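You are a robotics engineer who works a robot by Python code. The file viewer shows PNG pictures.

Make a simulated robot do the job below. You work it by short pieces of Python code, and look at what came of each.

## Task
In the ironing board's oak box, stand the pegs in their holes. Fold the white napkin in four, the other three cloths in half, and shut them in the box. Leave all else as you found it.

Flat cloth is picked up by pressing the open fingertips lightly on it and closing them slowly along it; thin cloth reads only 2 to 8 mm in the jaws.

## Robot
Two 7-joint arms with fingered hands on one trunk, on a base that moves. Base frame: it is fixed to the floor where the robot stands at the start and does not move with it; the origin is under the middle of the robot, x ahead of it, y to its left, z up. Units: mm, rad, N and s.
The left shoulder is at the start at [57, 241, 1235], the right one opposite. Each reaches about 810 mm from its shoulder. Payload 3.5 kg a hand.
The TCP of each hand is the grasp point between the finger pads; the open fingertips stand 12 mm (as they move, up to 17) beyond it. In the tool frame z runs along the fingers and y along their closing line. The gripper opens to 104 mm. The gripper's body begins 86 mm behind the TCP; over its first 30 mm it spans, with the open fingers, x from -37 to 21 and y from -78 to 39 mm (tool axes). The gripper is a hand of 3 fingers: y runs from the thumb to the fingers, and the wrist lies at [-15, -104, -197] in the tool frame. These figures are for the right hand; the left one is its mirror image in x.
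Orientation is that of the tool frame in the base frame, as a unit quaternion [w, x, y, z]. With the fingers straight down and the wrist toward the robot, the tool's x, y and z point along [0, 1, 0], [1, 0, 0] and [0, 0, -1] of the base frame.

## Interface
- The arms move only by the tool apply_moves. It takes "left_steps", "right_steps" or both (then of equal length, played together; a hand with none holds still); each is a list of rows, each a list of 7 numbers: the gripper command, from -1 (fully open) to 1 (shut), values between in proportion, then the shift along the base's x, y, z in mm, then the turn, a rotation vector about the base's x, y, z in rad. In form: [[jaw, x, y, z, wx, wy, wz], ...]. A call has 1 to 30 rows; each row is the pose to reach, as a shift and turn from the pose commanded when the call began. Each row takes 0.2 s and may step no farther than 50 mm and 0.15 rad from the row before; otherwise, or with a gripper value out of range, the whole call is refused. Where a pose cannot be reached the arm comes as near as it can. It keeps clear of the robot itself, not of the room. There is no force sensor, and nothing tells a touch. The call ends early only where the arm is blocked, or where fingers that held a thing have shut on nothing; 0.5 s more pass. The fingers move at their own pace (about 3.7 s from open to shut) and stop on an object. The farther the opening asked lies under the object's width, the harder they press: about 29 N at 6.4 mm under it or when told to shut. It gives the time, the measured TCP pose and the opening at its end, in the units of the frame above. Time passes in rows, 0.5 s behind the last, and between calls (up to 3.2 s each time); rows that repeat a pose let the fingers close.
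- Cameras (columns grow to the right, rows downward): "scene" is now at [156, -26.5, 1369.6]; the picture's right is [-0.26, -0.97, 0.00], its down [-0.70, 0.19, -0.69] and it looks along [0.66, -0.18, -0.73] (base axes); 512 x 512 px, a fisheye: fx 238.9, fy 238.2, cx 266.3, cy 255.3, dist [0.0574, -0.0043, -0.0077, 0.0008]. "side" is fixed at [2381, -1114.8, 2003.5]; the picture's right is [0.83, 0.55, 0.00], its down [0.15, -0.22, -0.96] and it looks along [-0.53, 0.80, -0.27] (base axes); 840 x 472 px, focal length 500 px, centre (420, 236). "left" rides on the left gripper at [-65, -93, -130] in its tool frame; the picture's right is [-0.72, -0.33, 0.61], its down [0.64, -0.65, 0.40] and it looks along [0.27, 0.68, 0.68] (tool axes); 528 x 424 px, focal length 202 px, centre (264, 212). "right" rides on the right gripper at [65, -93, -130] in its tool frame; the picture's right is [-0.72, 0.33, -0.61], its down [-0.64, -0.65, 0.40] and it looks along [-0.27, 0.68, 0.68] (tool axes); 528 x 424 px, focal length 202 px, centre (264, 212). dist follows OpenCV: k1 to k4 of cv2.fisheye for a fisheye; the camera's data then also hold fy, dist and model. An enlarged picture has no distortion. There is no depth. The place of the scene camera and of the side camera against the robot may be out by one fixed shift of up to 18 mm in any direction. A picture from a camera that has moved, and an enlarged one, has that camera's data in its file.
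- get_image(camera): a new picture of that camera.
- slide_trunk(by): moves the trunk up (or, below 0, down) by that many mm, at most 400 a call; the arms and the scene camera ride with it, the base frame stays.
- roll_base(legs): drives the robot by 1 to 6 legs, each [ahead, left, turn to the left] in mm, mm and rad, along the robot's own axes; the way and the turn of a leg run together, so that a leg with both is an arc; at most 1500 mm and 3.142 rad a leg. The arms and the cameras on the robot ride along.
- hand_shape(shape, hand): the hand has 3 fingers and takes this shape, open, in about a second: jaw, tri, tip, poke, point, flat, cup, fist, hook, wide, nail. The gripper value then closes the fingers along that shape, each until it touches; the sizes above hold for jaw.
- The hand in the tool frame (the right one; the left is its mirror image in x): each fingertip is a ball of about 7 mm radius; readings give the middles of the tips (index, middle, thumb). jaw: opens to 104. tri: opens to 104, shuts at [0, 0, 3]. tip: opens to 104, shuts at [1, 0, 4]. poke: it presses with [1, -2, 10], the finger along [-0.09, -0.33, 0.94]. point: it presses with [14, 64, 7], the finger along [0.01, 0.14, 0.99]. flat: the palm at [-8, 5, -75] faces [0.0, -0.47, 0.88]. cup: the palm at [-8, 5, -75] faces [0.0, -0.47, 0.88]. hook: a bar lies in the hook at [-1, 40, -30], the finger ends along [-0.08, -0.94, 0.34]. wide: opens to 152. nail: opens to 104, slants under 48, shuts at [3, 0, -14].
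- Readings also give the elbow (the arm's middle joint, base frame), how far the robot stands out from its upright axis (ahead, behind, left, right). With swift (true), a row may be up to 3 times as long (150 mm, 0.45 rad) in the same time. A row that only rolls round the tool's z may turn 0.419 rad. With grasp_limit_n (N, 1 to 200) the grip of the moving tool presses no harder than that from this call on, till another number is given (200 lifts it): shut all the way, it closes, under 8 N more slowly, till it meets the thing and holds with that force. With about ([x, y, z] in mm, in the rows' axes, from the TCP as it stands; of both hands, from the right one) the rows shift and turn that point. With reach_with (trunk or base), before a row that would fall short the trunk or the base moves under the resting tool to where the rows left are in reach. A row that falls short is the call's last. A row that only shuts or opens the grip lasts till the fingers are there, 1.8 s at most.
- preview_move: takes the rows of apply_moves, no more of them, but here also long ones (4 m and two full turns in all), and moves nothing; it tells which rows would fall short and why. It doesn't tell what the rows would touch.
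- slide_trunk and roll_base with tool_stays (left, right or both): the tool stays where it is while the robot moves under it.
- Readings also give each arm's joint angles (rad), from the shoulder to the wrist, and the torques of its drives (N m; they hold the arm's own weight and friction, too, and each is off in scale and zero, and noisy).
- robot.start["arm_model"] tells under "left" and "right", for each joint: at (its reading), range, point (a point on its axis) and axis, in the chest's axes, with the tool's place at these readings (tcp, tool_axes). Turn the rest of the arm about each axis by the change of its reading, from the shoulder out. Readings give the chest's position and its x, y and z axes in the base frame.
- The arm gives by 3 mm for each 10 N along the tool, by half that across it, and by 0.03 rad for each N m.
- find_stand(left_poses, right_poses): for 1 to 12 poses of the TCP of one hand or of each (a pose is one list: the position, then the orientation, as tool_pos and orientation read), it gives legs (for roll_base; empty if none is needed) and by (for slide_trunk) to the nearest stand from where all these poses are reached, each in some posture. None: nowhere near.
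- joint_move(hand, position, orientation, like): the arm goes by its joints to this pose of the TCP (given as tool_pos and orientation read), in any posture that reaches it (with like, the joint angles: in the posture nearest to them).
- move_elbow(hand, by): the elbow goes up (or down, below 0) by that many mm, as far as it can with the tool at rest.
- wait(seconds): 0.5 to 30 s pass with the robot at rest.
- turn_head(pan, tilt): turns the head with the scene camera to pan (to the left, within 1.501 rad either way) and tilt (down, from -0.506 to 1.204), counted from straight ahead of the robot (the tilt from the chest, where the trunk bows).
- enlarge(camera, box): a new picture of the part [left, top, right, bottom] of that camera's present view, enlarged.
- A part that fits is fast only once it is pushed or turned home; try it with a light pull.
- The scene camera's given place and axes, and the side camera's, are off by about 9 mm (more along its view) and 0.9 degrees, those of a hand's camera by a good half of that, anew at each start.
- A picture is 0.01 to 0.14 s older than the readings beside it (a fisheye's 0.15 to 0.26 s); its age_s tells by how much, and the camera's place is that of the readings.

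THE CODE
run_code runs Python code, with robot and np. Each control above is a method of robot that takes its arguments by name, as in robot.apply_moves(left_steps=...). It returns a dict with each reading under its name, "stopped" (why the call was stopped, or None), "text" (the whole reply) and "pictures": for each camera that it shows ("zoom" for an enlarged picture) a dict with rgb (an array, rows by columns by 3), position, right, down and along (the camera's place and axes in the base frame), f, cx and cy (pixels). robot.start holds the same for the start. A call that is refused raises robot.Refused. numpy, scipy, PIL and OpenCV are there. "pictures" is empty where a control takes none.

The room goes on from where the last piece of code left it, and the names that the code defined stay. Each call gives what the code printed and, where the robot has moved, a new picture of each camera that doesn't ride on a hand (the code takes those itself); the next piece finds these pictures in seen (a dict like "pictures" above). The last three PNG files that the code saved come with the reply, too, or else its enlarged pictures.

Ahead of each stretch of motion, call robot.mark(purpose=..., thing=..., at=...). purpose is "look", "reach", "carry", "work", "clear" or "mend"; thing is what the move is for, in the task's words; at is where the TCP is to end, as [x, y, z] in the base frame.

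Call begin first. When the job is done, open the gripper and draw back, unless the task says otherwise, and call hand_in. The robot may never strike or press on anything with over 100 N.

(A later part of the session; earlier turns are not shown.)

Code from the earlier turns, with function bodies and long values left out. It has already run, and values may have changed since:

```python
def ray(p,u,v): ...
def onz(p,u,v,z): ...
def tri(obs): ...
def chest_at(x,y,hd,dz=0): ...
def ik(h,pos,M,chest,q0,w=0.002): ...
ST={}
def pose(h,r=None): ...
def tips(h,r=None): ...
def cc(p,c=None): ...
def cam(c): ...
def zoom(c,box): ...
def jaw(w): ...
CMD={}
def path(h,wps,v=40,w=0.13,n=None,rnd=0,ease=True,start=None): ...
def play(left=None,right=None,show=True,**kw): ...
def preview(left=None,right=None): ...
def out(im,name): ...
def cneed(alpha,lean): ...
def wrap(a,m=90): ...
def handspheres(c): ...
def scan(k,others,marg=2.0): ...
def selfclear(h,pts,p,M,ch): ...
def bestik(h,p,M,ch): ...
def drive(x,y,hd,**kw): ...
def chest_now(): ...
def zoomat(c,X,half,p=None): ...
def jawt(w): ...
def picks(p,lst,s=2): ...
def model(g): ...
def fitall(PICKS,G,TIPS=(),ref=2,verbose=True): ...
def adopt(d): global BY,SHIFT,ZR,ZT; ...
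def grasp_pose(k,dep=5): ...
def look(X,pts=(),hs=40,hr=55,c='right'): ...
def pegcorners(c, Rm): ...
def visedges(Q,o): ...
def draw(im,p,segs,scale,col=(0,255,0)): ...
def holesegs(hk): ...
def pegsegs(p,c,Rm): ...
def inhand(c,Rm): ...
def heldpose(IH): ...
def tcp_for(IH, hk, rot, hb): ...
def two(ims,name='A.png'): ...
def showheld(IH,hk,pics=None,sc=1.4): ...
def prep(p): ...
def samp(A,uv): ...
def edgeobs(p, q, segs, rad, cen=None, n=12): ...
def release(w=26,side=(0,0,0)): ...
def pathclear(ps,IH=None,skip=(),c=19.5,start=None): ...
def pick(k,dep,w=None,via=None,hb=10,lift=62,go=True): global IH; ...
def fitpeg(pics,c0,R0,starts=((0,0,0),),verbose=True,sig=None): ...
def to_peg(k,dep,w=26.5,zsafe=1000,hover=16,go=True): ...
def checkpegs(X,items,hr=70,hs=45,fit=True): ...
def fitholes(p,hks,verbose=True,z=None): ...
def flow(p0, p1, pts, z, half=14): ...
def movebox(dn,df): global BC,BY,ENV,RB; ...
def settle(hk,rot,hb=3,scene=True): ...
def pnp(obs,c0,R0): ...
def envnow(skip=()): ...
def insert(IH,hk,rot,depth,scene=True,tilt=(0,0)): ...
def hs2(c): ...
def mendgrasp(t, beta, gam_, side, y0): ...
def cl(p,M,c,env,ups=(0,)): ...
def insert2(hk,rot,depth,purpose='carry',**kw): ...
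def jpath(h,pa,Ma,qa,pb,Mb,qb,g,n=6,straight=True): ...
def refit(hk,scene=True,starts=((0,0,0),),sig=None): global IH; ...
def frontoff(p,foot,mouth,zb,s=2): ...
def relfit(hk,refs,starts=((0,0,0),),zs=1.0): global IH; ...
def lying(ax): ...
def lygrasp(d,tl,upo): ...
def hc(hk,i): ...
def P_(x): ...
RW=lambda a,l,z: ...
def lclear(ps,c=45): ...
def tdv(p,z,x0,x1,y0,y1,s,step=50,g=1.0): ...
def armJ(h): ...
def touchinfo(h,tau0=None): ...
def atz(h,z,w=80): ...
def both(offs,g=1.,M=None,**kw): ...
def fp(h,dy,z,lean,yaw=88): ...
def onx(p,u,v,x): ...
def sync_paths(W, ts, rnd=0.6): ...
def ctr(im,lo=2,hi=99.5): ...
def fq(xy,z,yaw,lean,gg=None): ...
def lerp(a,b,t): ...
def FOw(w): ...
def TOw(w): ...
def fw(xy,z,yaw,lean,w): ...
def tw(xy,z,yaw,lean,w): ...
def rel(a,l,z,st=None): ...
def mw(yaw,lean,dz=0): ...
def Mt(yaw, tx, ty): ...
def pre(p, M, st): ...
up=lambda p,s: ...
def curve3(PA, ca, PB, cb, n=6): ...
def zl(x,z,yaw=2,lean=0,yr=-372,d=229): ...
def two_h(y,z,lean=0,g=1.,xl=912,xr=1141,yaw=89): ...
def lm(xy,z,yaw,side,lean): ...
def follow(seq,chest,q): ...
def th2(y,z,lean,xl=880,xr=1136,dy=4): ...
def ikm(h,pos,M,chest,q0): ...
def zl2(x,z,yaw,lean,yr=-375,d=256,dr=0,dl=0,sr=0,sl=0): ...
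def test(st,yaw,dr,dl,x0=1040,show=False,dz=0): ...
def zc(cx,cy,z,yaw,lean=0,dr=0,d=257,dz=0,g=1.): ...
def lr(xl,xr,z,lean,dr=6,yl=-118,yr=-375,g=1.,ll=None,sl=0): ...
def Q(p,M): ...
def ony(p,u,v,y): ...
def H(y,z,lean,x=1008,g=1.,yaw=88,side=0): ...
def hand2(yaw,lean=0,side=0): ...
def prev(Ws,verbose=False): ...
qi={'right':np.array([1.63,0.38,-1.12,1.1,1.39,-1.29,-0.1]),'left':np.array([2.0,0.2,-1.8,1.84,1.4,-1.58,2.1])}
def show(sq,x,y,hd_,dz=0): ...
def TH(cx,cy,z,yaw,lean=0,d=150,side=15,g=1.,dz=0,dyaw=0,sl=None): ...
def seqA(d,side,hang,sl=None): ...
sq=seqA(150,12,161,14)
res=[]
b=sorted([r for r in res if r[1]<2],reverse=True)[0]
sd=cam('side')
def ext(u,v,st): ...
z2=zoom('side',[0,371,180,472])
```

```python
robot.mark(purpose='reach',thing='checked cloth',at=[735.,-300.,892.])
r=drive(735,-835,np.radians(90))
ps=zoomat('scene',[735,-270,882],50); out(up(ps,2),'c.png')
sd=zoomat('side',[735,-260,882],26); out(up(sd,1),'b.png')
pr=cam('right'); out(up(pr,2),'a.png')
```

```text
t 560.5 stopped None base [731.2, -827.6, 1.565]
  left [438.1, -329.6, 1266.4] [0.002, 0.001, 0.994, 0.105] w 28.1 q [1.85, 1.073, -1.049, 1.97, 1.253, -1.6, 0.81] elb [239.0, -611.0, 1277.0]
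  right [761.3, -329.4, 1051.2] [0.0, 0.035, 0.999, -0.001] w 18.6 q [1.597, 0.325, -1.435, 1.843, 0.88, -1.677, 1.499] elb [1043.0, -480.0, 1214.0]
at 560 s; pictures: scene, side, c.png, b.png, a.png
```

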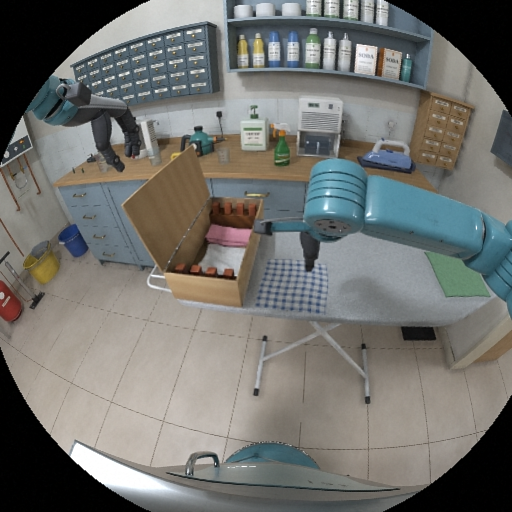

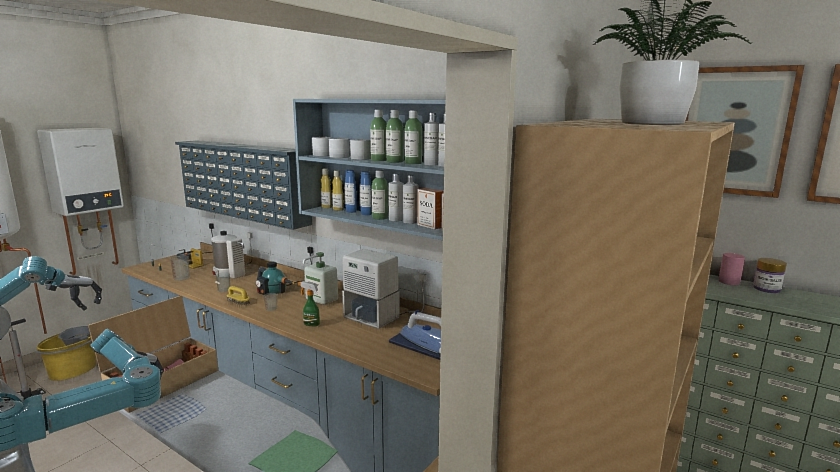

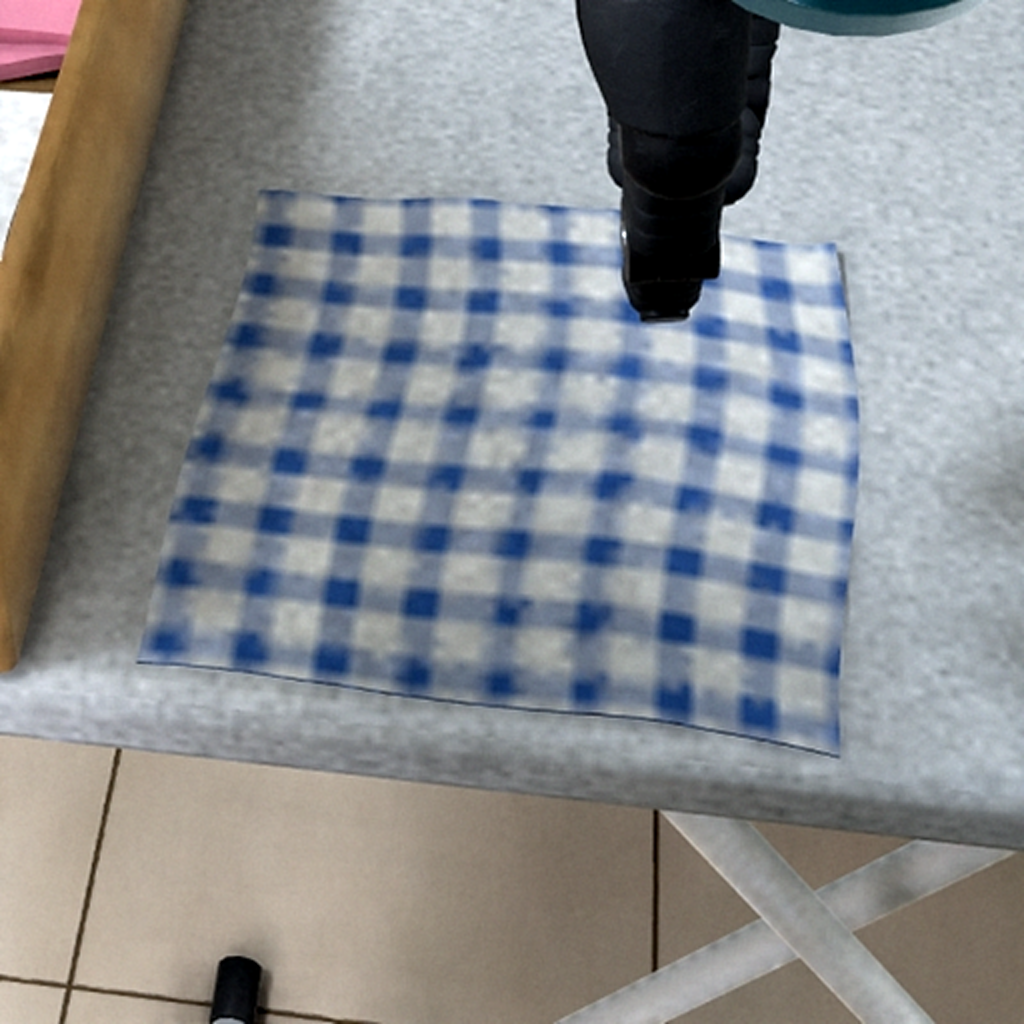

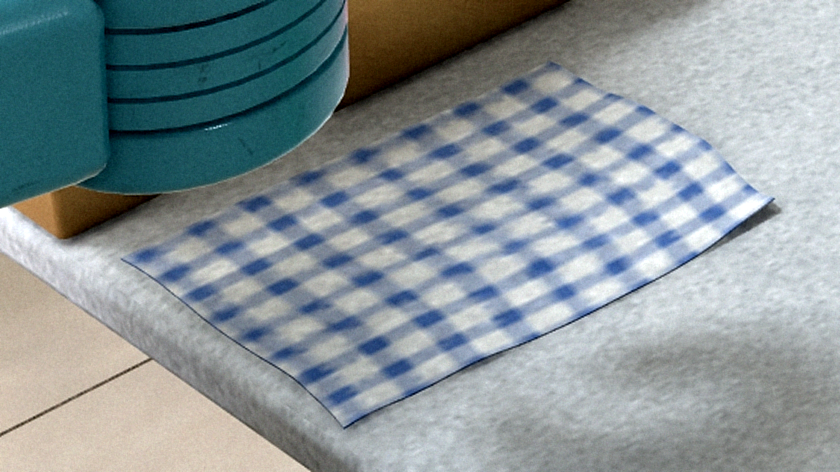

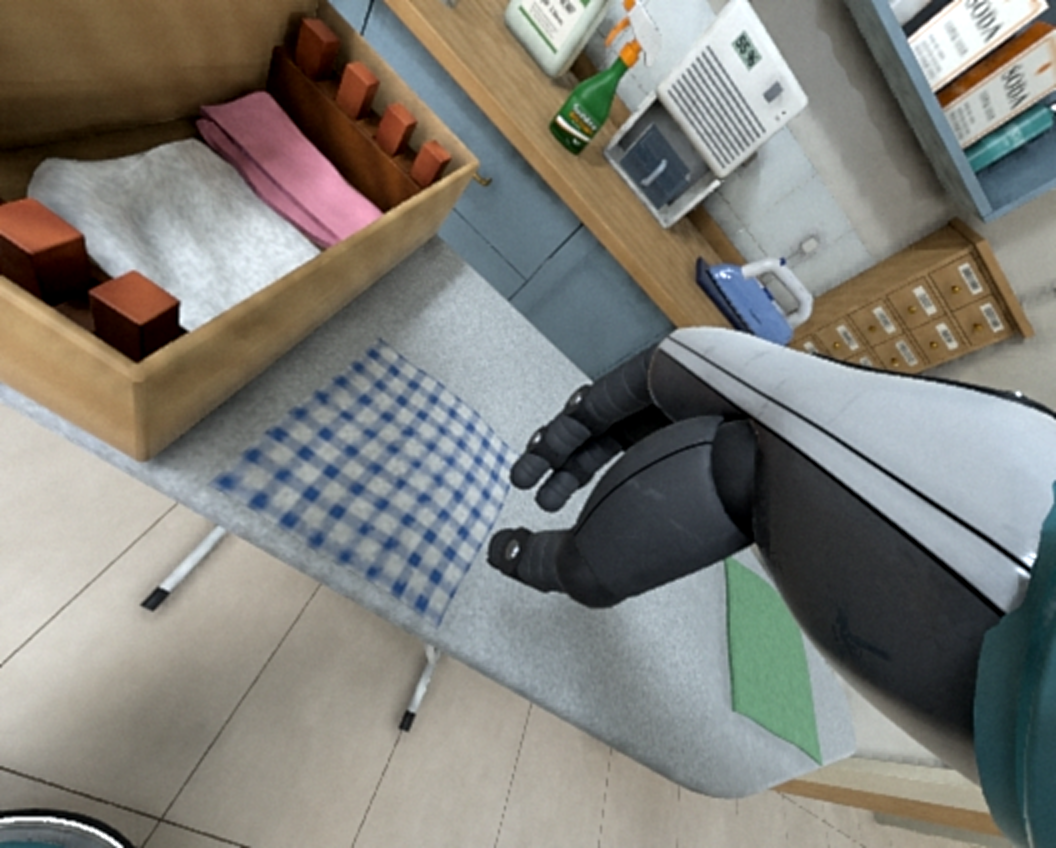

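```python
for n,obs in {'nearL':[(cc(ps),68.5,331),(cc(sd),121,259),(cc(pr),105,243)],'nearR':[(cc(ps),419,378),(cc(sd),345,428),(cc(pr),219,313)],'farL':[(cc(ps),130,95.5),(cc(sd),552,62),(cc(pr),190,170)],'farR':[(cc(ps),418,121.5),(cc(sd),774,199)]}.items():
    X,e=tri(obs); print(n,X.round(0),e.round(0))
for u,v in[(0,735),(300,765),(600,802),(1000,846)]: print('rim sil',onz(cc(ps),u/2,v/2,856).round(0))
print('box corner',tri([(cc(ps),5,335),(cc(sd),62,238),(cc(pr),71,230)]))
```

```text
nearL [ 646. -333.  879.] [0. 0. 0.]
nearR [ 821. -342.  878.] [1. 1. 1.]
farL [ 660. -156.  879.] [1. 0. 1.]
farR [ 834. -168.  884.] [0. 0.]
rim sil [ 610. -343.  856.]
rim sil [ 689. -344.  856.]
rim sil [ 766. -347.  856.]
rim sil [ 865. -350.  856.]
box corner (array([ 612.36, -338.1 ,  879.23]), array([1.32, 0.52, 1.34]))
at 560 s; pictures: none, as the robot has not moved
```

```python
robot.mark(purpose='work',thing='checked cloth',at=[736.,-349.,893.])
W=[fw([740,-298],950,88,-10,12),fw([732,-291],898,88,-14,10),fw([732,-291],885.9,88,-14,10),fw([732,-291],885.9,88,-14,10),fw([736,-336],885.9,88,-14,10),fw([736,-336],900,88,-12,10)]
oR=sync_paths({'right':W},[3,6,9,10,19,22],rnd=.3)['right']
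oL=path('left',[[np.array([480,-420,1240.]),hand2(88,14,0),jaw(40)],[np.array([520,-450,1120.]),hand2(88,22,-6),jaw(50)]],n=22,rnd=1)
r=preview(left=oL,right=oR); print(lclear(oL).min())
if 'every row' in r['text']:
    r=play(left=oL,right=oR)
    ps=zoomat('scene',[735,-310,882],50); out(up(ps,2),'c.png')
    sd=zoomat('side',[735,-300,882],26); out(up(sd,1),'b.png')
    pr=cam('right'); out(up(pr,2),'a.png')
```

```text
left hand would fall short: row 14, 15, 16, 17, 18, 19, 20, 21, 22 (row 14: joint 4 at its end (1 is at the shoulder); short by 12.0 mm and 0.017 rad; the last pose is in reach with the trunk moved by -200.0 mm; with reach_with the robot looks for a place from which the rows are in reach)
left fingertips at the last pose, as now bent (base frame): [[527.0, -428.0, 1125.0], [510.0, -426.0, 1123.0], [519.0, -469.0, 1108.0]]
right fingertips at the last pose, as now bent (base frame): [[729.0, -330.0, 899.0], [746.0, -331.0, 899.0], [734.0, -364.0, 907.0]]
97.09263413475901
at 560 s; pictures: scene, side
```

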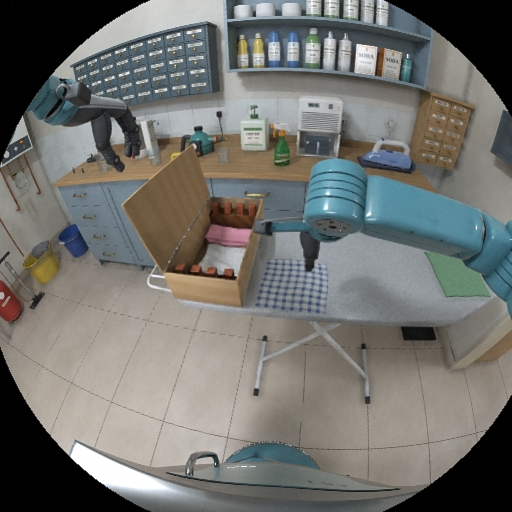

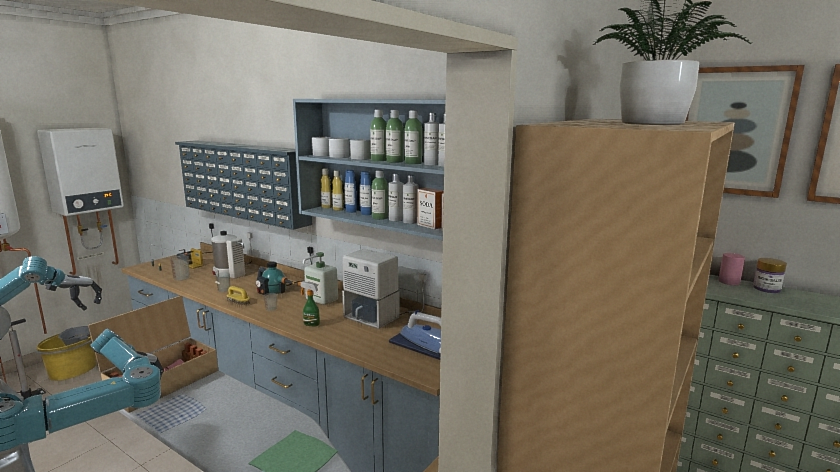

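```python
oL=path('left',[[np.array([510,-335,1240.]),hand2(88,10,0),jaw(40)],[np.array([540,-365,1090.]),hand2(88,14,-6),jaw(50)]],n=22,rnd=1)
r=preview(left=oL,right=oR); print(lclear(oL).min())
if 'every row' in r['text']:
    r=play(left=oL,right=oR)
    ps=zoomat('scene',[735,-310,882],50); out(up(ps,2),'c.png')
    sd=zoomat('side',[735,-300,882],26); out(up(sd,1),'b.png')
    pr=cam('right'); out(up(pr,2),'a.png')
```

```text
every row is in reach
left fingertips at the last pose, as now bent (base frame): [[547.0, -342.0, 1092.0], [530.0, -341.0, 1090.0], [539.0, -386.0, 1081.0]]
right fingertips at the last pose, as now bent (base frame): [[729.0, -330.0, 899.0], [746.0, -331.0, 899.0], [734.0, -364.0, 907.0]]
96.37267942133843
t 565.9 left [ 540.2 -364.6 1089.1] err [ 0.2  0.4 -0.9] [0.  0.2 0.1] w 48.1 q [1.454, 1.07, -1.246, 2.41, 0.768, -1.388, 1.325] elb [241.0, -606.0, 1206.0] chest [732.0, -793.5, 1236.7]
t 565.9 right [ 735.2 -346.3  905.9] err [-0.4   1.14 -0.83] [-0.2  0.2  0.1] w 11.0 q [1.354, 0.236, -1.545, 1.604, 0.829, -1.461, 1.435] elb [1016.0, -490.0, 1140.0] chest [732.0, -793.5, 1236.7]
at 566 s; pictures: scene, side, c.png, b.png, a.png
```

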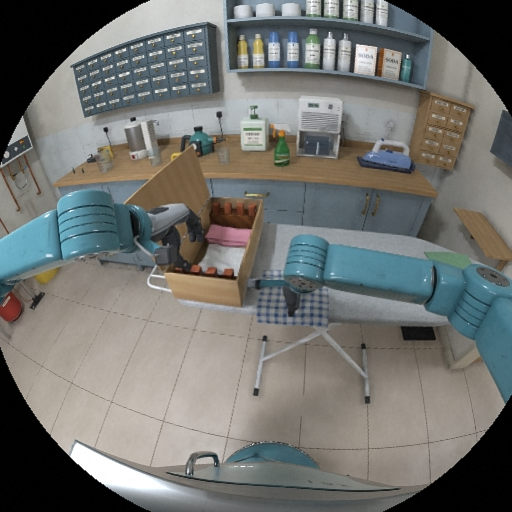

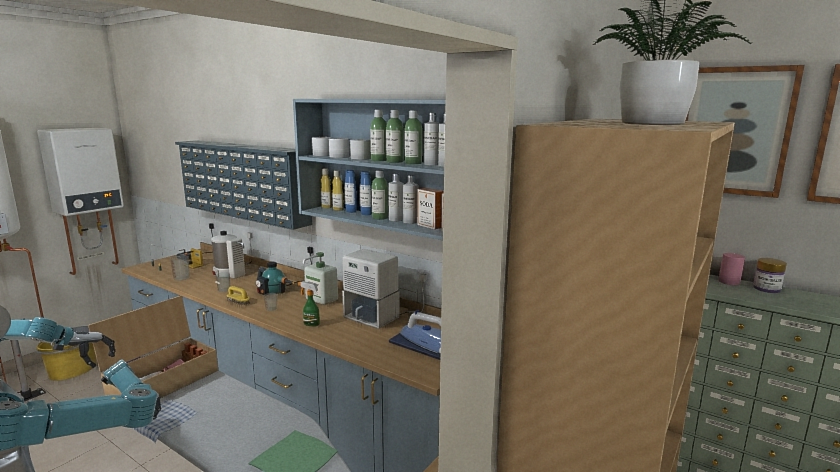

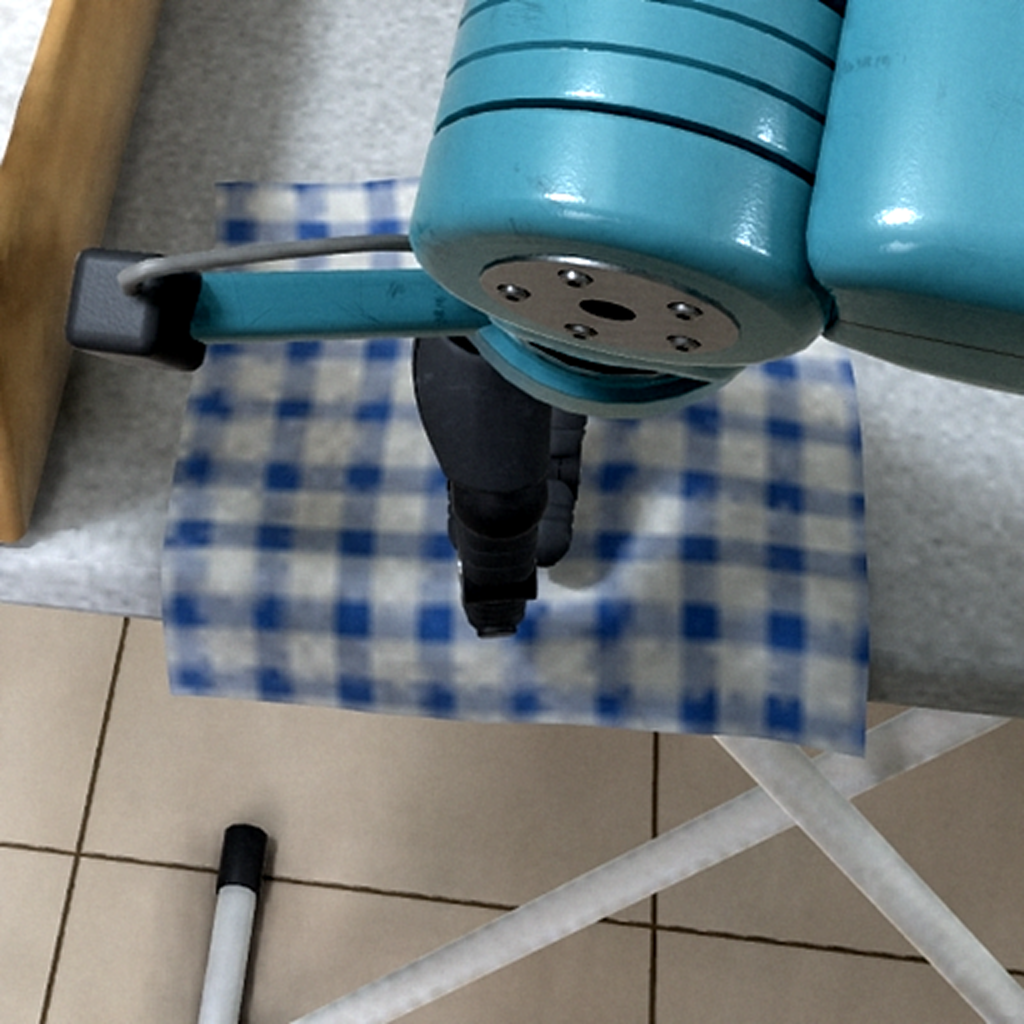

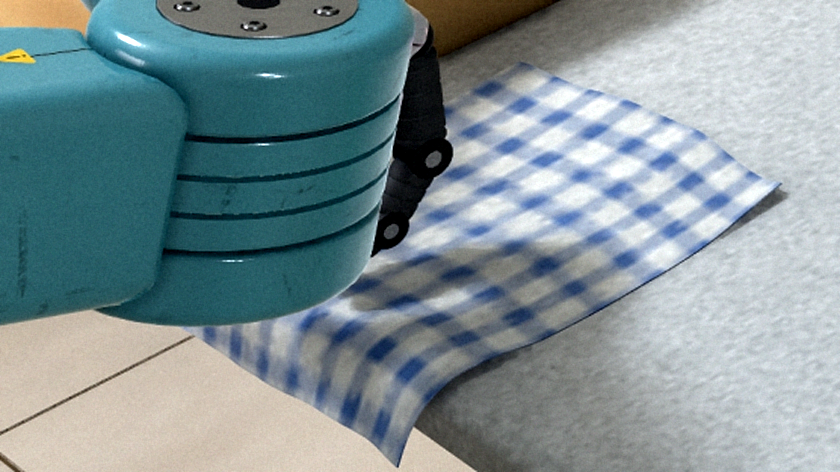

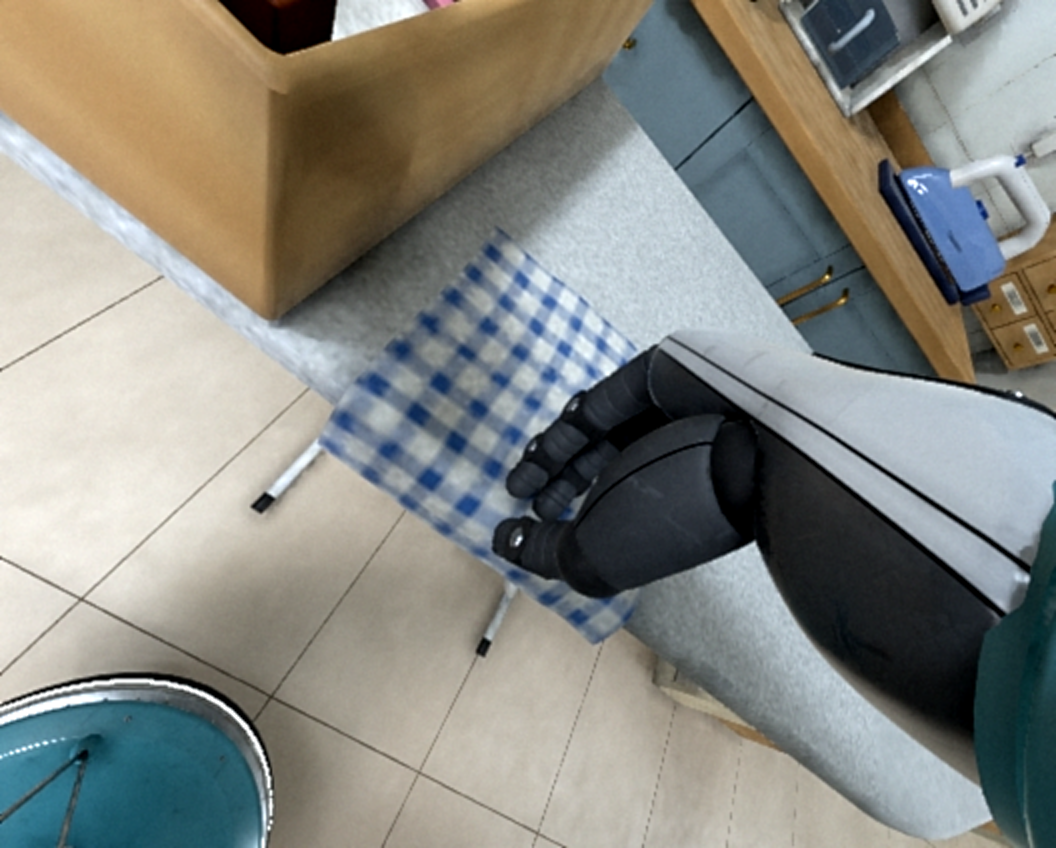

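```python
for n,obs in {'nearL':[(cc(ps),85,346.5),(cc(pr),159.5,221)],'nearR':[(cc(ps),432,378.5),(cc(sd),398,467),(cc(pr),297,321.5)],'farL':[(cc(ps),108,91.5),(cc(sd),522,62),(cc(pr),250,115)]}.items():
    X,e=tri(obs); print(n,X.round(0),e.round(0))
print('farR',onz(cc(sd),782,184,884).round(0))
def tw2(h,xy,z,yaw,lean,side,w):
    M=hand2(yaw,lean,side if h=='right' else -side); return [np.r_[xy,z]-M@TOw(w),M,jaw(w)]
L=[tw2('left',[672,-400],838,89,60,12,60),tw2('left',[672,-354],839,89,60,12,60),tw2('left',[672,-362],858,89,60,12,42),tw2('left',[672,-362],873,89,60,12,20)]
print(lclear(L[:2],38),lclear(L[2:],26))
```

```text
nearL [ 654. -357.  843.] [0. 0.]
nearR [ 830. -367.  859.] [0. 0. 0.]
farL [ 650. -207.  879.] [2. 0. 1.]
farR [ 826. -202.  884.]
[57.58 30.5 ] [34.95 37.69]
at 566 s; pictures: none, as the robot has not moved
```

```python
robot.mark(purpose='reach',thing='checked cloth',at=[816.,-392.,872.])
Lw=[[np.array([590,-385,1020.]),hand2(89,24,-9),jaw(54)],[np.array([650,-405,935.]),hand2(89,44,-12),jaw(58)],tw2('left',[669,-408],836,89,60,12,60)]
Rw=[[np.array([775,-385,925.]),hand2(89,12,5),jaw(36)],[np.array([808,-402,905.]),hand2(89,40,10),jaw(52)],tw2('right',[816,-413],840,89,60,12,60)]
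o=sync_paths({'left':Lw,'right':Rw},[5,10,14],rnd=1.)
print(lclear(o['left'],38).round(0))
camd=[np.linalg.norm((a[0]+a[1]@[-69,-103,-140])-(b[0]+b[1]@[69,-103,-140])).round(0) for a,b in zip(o['left'],o['right'])]; print(camd)
r=preview(**o)
if 'every row' in r['text']:
    r=play(**o)
    pl=cam('left'); pr=cam('right'); out(up(pl,2),'a.png'); out(up(pr,2),'b.png')
    ps=zoomat('scene',[740,-340,870],40); out(up(ps,2),'c.png')
```

```text
[107.  94.  80.  66.  52.  38.  26.  25.  36.  45.  50.  54.  57.  58.]
[np.float64(175.0), np.float64(157.0), np.float64(140.0), np.float64(125.0), np.float64(113.0), np.float64(103.0), np.float64(95.0), np.float64(88.0), np.float64(82.0), np.float64(78.0), np.float64(75.0), np.float64(73.0), np.float64(72.0), np.float64(72.0)]
every row is in reach
left fingertips at the last pose, as now bent (base frame): [[676.0, -373.0, 896.0], [659.0, -369.0, 894.0], [669.0, -404.0, 840.0]]
right fingertips at the last pose, as now bent (base frame): [[810.0, -387.0, 882.0], [826.0, -384.0, 881.0], [815.0, -400.0, 861.0]]
t 569.7 left [ 668.4 -390.4  869.8] err [-0.28  1.2  -0.27] [ 0.1  0.  -0.3] w 59.3 q [0.726, 0.536, -1.812, 1.763, -1.234, -1.457, 2.108] elb [362.0, -619.0, 1007.0] chest [732.0, -793.3, 1235.9]
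t 569.7 right [ 816.  -395.9  873.2] err [-0.89  0.72 -0.87] [-0.   0.2  0.1] w 58.2 q [0.916, 0.511, -2.073, 1.806, -1.094, -1.67, 2.178] elb [1099.0, -584.0, 1034.0] chest [732.0, -793.3, 1235.9]
at 570 s; pictures: scene, side, a.png, b.png, c.png
```

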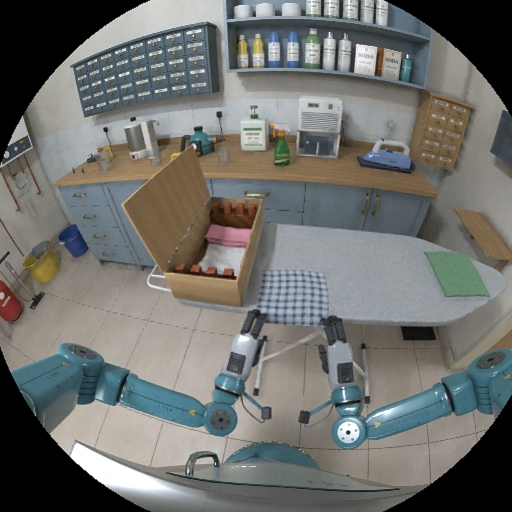

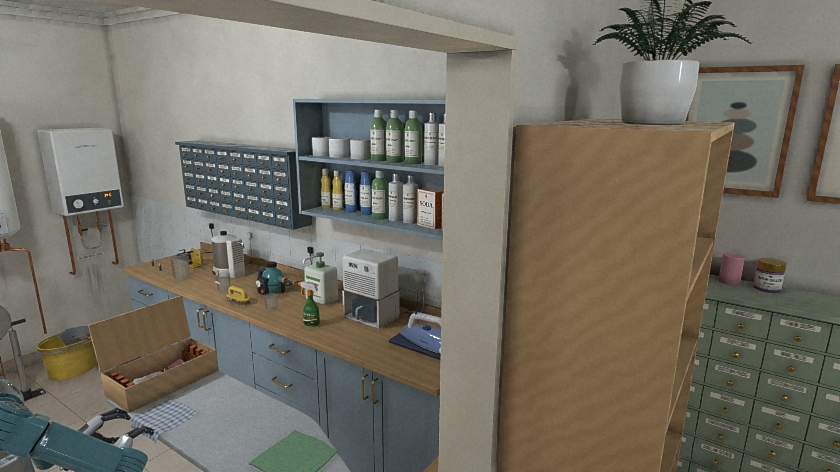

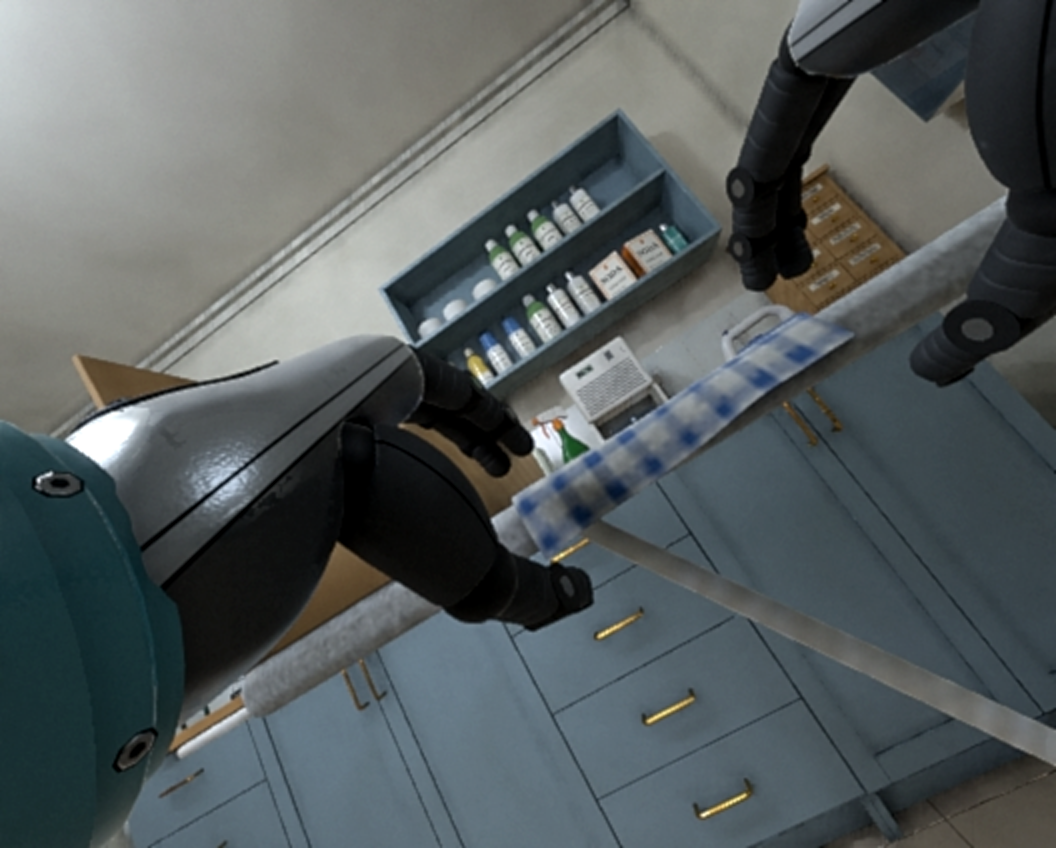

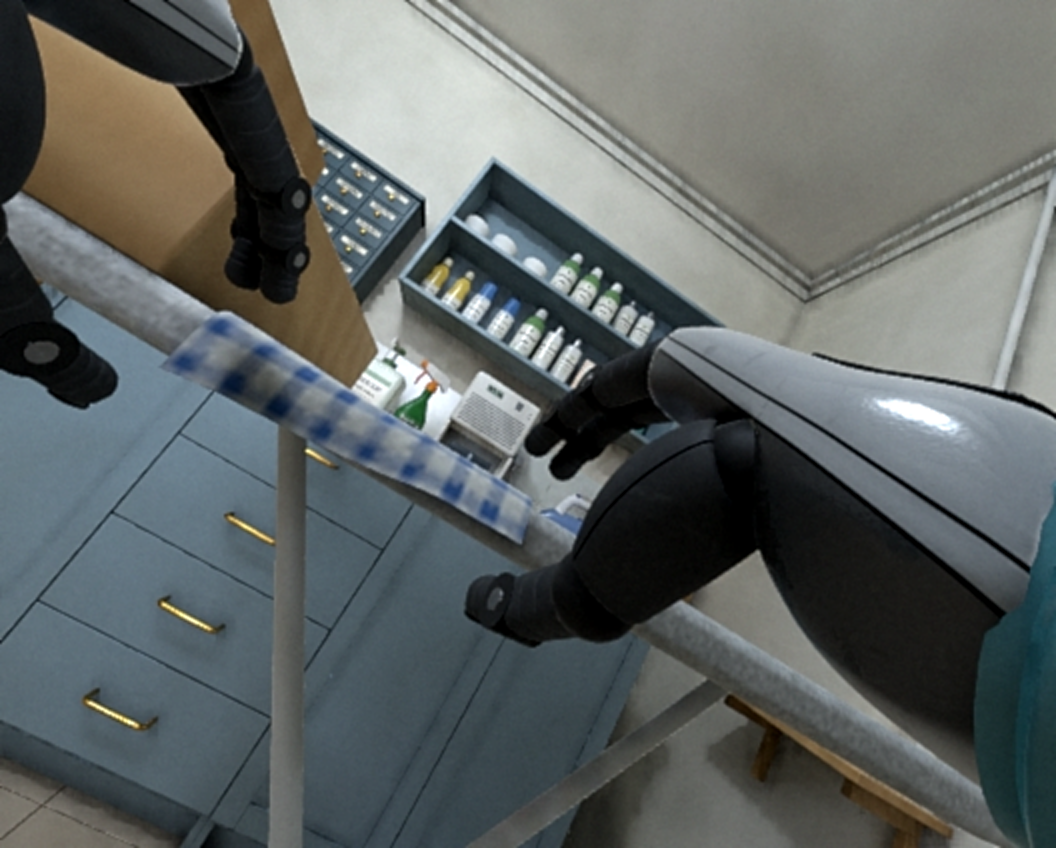

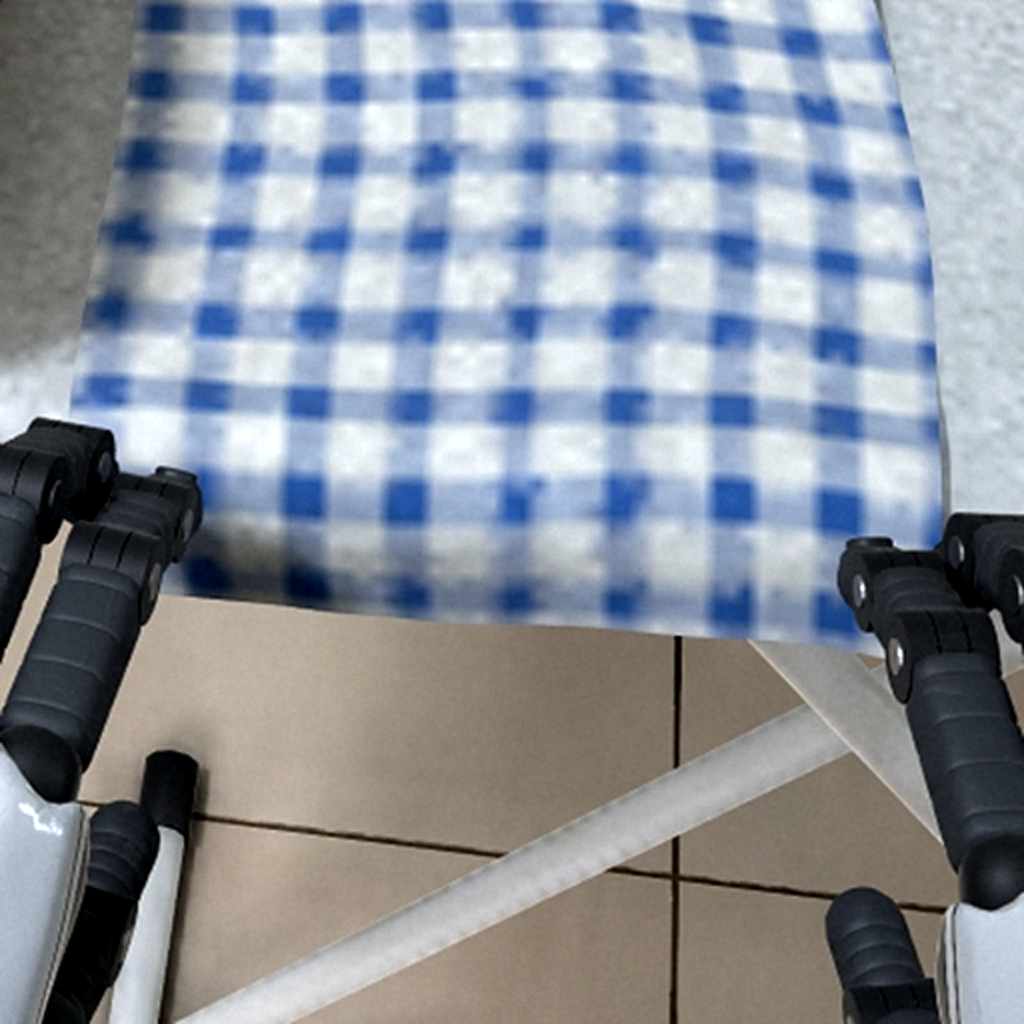

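```python
print('L',tri([(cc(pl),274,280.5),(cc(pr),80.5,181.5)]),'R',tri([(cc(pl),427.5,167.5),(cc(pr),261,272)]))
sc=np.array([(165,593),(300,608),(420,620),(560,627),(690,635),(790,640),(880,657)])/2
print(curve3(cc(pl),np.array([(570,543),(600,519),(660,478),(720,432),(790,380),(830,352)])/2,cc(ps),sc))
print(curve3(cc(pr),np.array([(200,385),(270,420),(350,458),(420,488),(470,513),(500,532)])/2,cc(ps),sc))
print('side edge top L',tri([(cc(pl),256.5,249),(cc(pr),109,155)]),'R',tri([(cc(pl),400,156),(cc(pr),265,250)]))
```

```text
L (array([ 656.04, -362.08,  845.51]), array([1.13, 1.13])) R (array([ 828.69, -369.62,  859.96]), array([0.26, 0.26]))
[[ 671.1 -358.3  846.1    3.4]
 [ 688.6 -359.9  848.6    0.1]
 [ 723.5 -361.7  850.6    0.3]
 [ 758.8 -362.7  854.5    0. ]
 [ 797.9 -363.5  858.2    0.2]
 [ 817.9 -366.1  859.6    0.1]]
[[ 672.3 -358.9  846.9    1.3]
 [ 703.6 -360.7  849.2    0.2]
 [ 741.1 -362.4  852.8    0. ]
 [ 774.6 -363.9  857.4    0.2]
 [ 800.7 -364.1  859.4    0.1]
 [ 817.5 -365.7  859.1    0.1]]
side edge top L (array([ 655.2 , -356.07,  879.26]), array([0.96, 0.96])) R (array([ 824.38, -357.7 ,  881.58]), array([1.5, 1.5]))
at 570 s; pictures: none, as the robot has not moved
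```

```python
k=(89,60,12)
Lw=[tw2('left',[669,-375],834,*k,62),tw2('left',[669,-347],835,*k,66),tw2('left',[669,-347],840,*k,62),tw2('left',[669,-357],843,*k,56),tw2('left',[669,-366],852,*k,46),tw2('left',[669,-371],863,*k,33),tw2('left',[669,-371],872,*k,20)]
Rw=[tw2('right',[815,-385],840,*k,60),tw2('right',[815,-358],840,*k,60),tw2('right',[815,-360],842,*k,58),tw2('right',[815,-365],848,*k,52),tw2('right',[815,-368],856,*k,43),tw2('right',[815,-368],864,*k,32),tw2('right',[815,-367],873,*k,20)]
o=sync_paths({'left':Lw,'right':Rw},[2.5,5,6.5,8.5,11,13.5,17],rnd=.25)
print(lclear(o['left'],38).round(0))
r=preview(**o)
if 'every row' in r['text']:
    r=play(**o); print(tips('left'),tips('right'))
    a=zoomat('left',pose('left')[0],50); b=zoomat('right',pose('right')[0],50); two([up(a,1.4),up(b,1.4)],'a.png')
```

```text
[56. 48. 37. 30. 26. 25. 26. 28. 30. 32. 34. 36. 39. 40. 40. 41. 41.]
every row is in reach
left fingertips at the last pose, as now bent (base frame): [[675.0, -343.0, 919.0], [659.0, -340.0, 917.0], [668.0, -380.0, 854.0]]
right fingertips at the last pose, as now bent (base frame): [[809.0, -339.0, 920.0], [825.0, -336.0, 917.0], [814.0, -376.0, 855.0]]
t 573.9 left [ 668.3 -362.8  888.7] err [-0.21  1.8  -0.05] [ 0.1 -0.2 -0.2] w 20.5 q [0.778, 0.548, -1.768, 1.784, -1.176, -1.4, 2.089] elb [359.0, -607.0, 1017.0] chest [732.0, -793.3, 1235.8]
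t 573.9 right [ 814.8 -359.3  888.6] err [-0.91  1.32 -1.15] [-0.   0.2  0.1] w 20.7 q [0.976, 0.52, -2.023, 1.792, -1.035, -1.587, 2.185] elb [1100.0, -572.0, 1047.0] chest [732.0, -793.3, 1235.8]
[[ 674.83 -353.71  900.71]
 [ 659.   -348.85  899.69]
 [ 668.51 -369.36  874.36]] [[ 808.3  -348.93  902.09]
 [ 825.1  -345.64  901.26]
 [ 813.17 -365.25  871.96]]
at 574 s; pictures: scene, side, a.png
```

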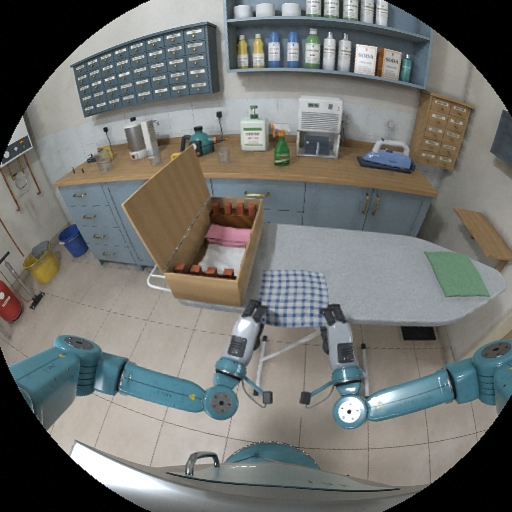

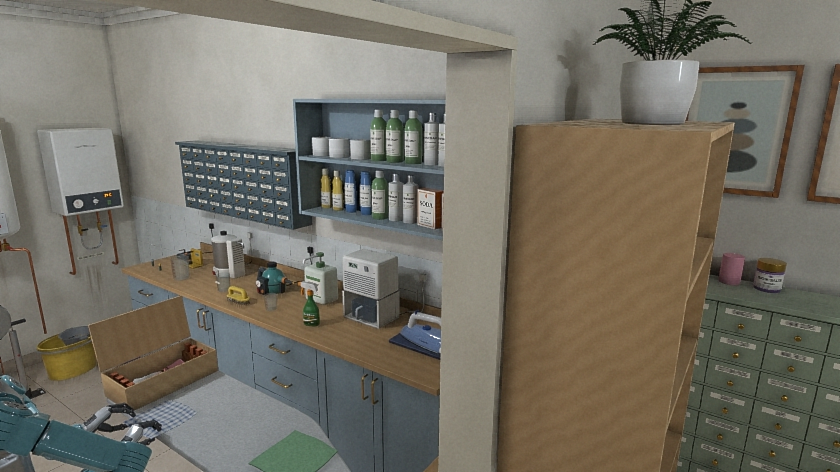

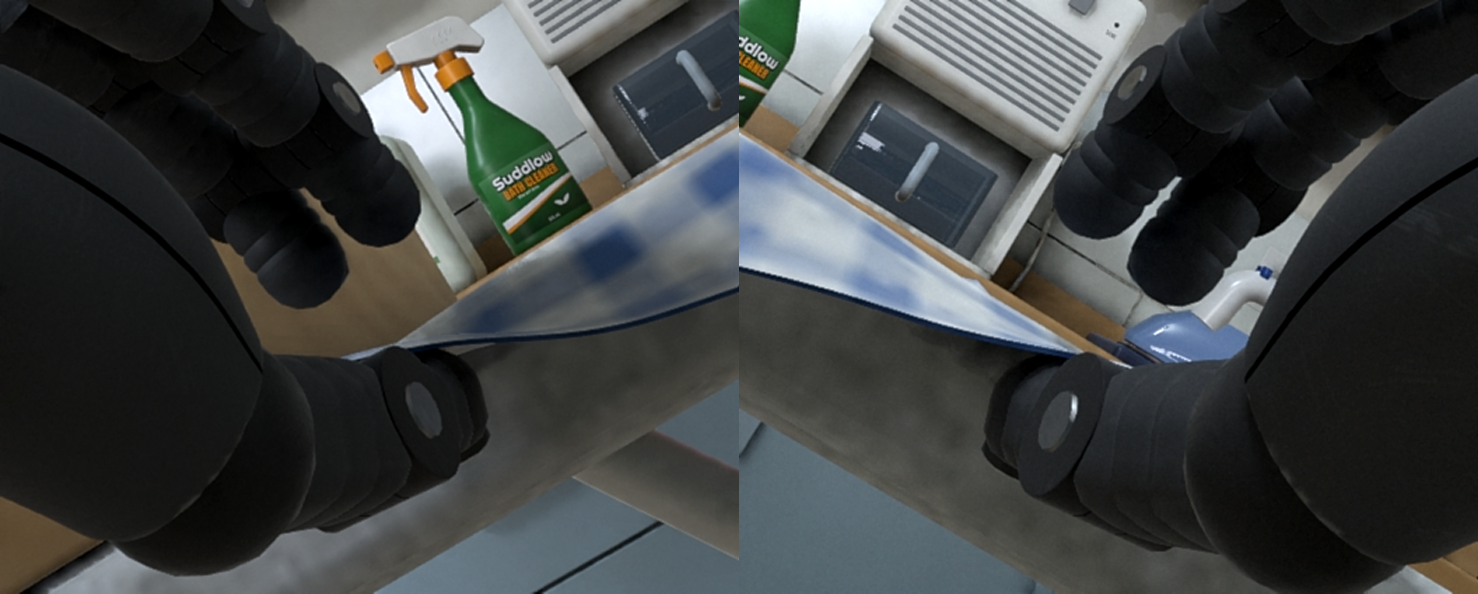

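```python
ML,MR=CMD['left'][1],CMD['right'][1]
o=sync_paths({'left':[[np.array([668.5,-364,889.]),ML,jaw(8)],[np.array([668.5,-364,889.]),ML,1.]],
              'right':[[np.array([815.5,-358.5,890.]),MR,jaw(8)],[np.array([815.5,-358.5,890.]),MR,1.]]},[2,4],rnd=0)
r=play(**o,grasp_limit_n=15)
a=zoomat('left',pose('left')[0],50); b=zoomat('right',pose('right')[0],50); two([up(a,1.4),up(b,1.4)],'a.png')
```

```text
t 576.6 left [ 668.2 -362.7  888.7] err [-0.3  1.3 -0.3] [ 0.1  0.  -0.3] w 0.0 q [0.778, 0.548, -1.768, 1.784, -1.176, -1.4, 2.089] elb [359.0, -607.0, 1017.0] chest [732.0, -793.3, 1235.8]
t 576.6 right [ 814.6 -357.7  889.1] err [-0.9  0.8 -0.9] [-0.   0.2  0.1] w 2.5 q [0.977, 0.52, -2.019, 1.791, -1.031, -1.581, 2.187] elb [1100.0, -572.0, 1048.0] chest [732.0, -793.3, 1235.8]
at 577 s; pictures: scene, side, a.png
```

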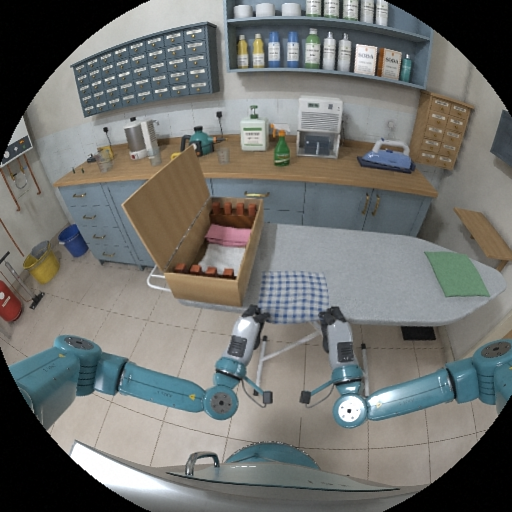

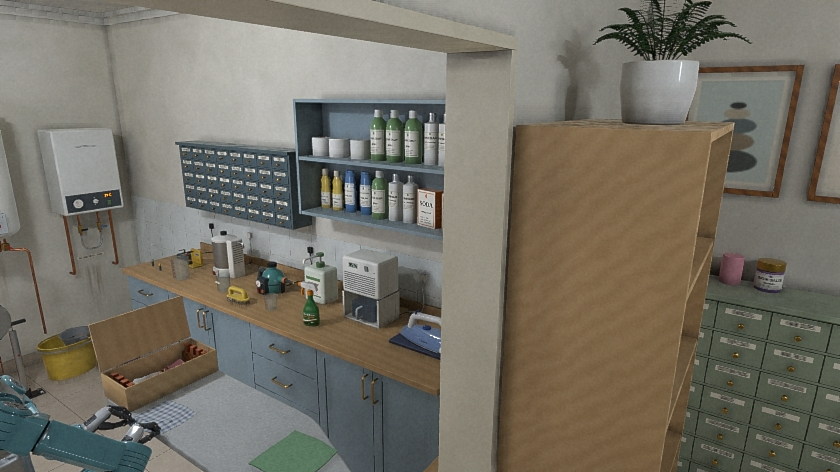

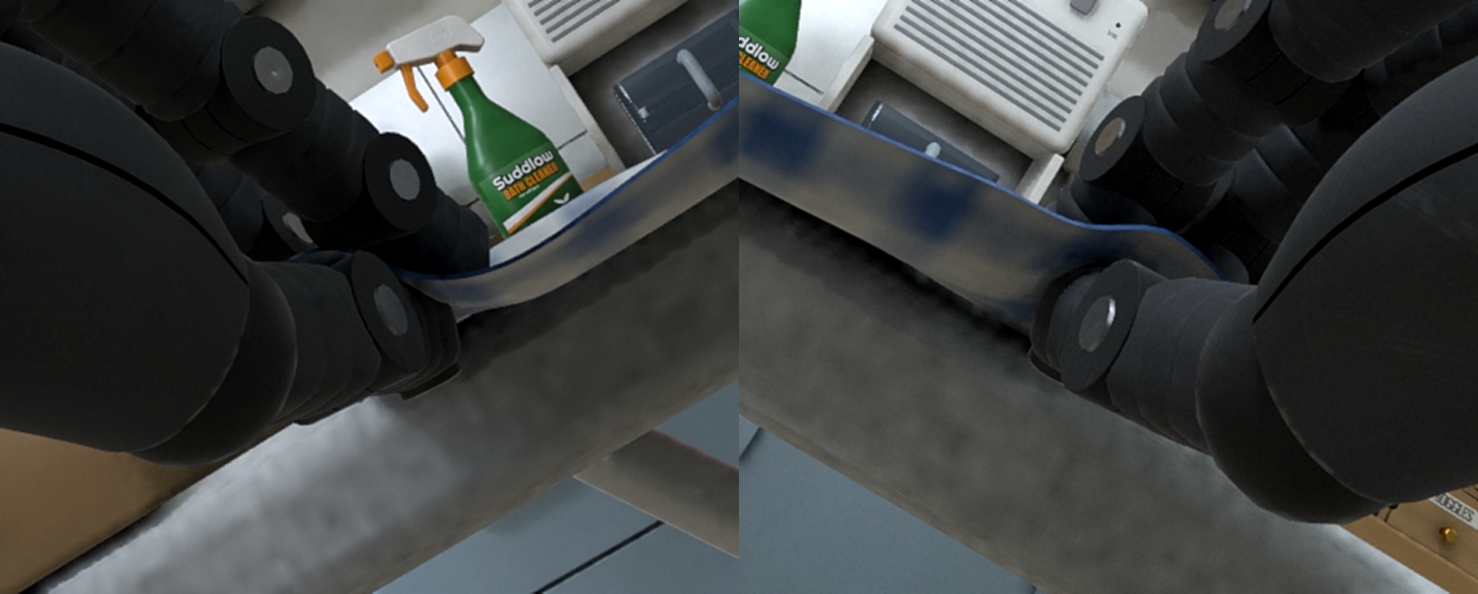

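```python
D2=146.5; kk=dict(d=D2,side=12)
robot.mark(purpose='work',thing='checked cloth',at=[905.,-335.,1165.])
seq=[TH(746,-352,925,91,50,**kk),TH(765,-330,990,92,30,**kk),TH(800,-330,1075,97,14,**kk),TH(835,-358,1165,104,6,**kk)]
o=sync_paths({h:[W[h] for W in seq] for h in('left','right')},[3,7,11,16],rnd=.8)
print(lclear(o['left'],12).round(0))
r=preview(**o)
if 'every row' in r['text']:
    r=play(**o)
    ps=zoomat('scene',[835,-350,1090],75); out(up(ps,2),'c.png')
    pl=cam('left'); pr=cam('right'); two([up(pl,1.4),up(pr,1.4)],'a.png')
```

```text
[ 40.  37.  36.  36.  42.  52.  65.  85. 104. 125. 146. 167. 187. 207. 226. 233.]
every row is in reach
left fingertips at the last pose, as now bent (base frame): [[775.0, -371.0, 1163.0], [754.0, -378.0, 1159.0], [766.0, -380.0, 1161.0]]
right fingertips at the last pose, as now bent (base frame): [[898.0, -335.0, 1163.0], [914.0, -332.0, 1161.0], [906.0, -343.0, 1163.0]]
t 580.3 left [ 763.2 -373.9 1164.3] err [-0.73  1.82 -0.7 ] [ 0.1  0.1 -0.2] w 0.0 q [1.656, 0.124, -1.182, 1.929, 0.848, -2.009, 1.778] elb [482.0, -470.0, 1239.0] chest [731.9, -793.2, 1235.7]
t 580.3 right [ 905.8 -339.9 1164.4] err [-0.27  0.38 -0.6 ] [-0.1 -0.2 -0. ] w 0.0 q [2.068, 1.021, -1.656, 2.072, 1.417, -1.052, 0.967] elb [1215.0, -606.0, 1301.0] chest [731.9, -793.2, 1235.7]
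at 581 s; pictures: scene, side, c.png, a.png
```

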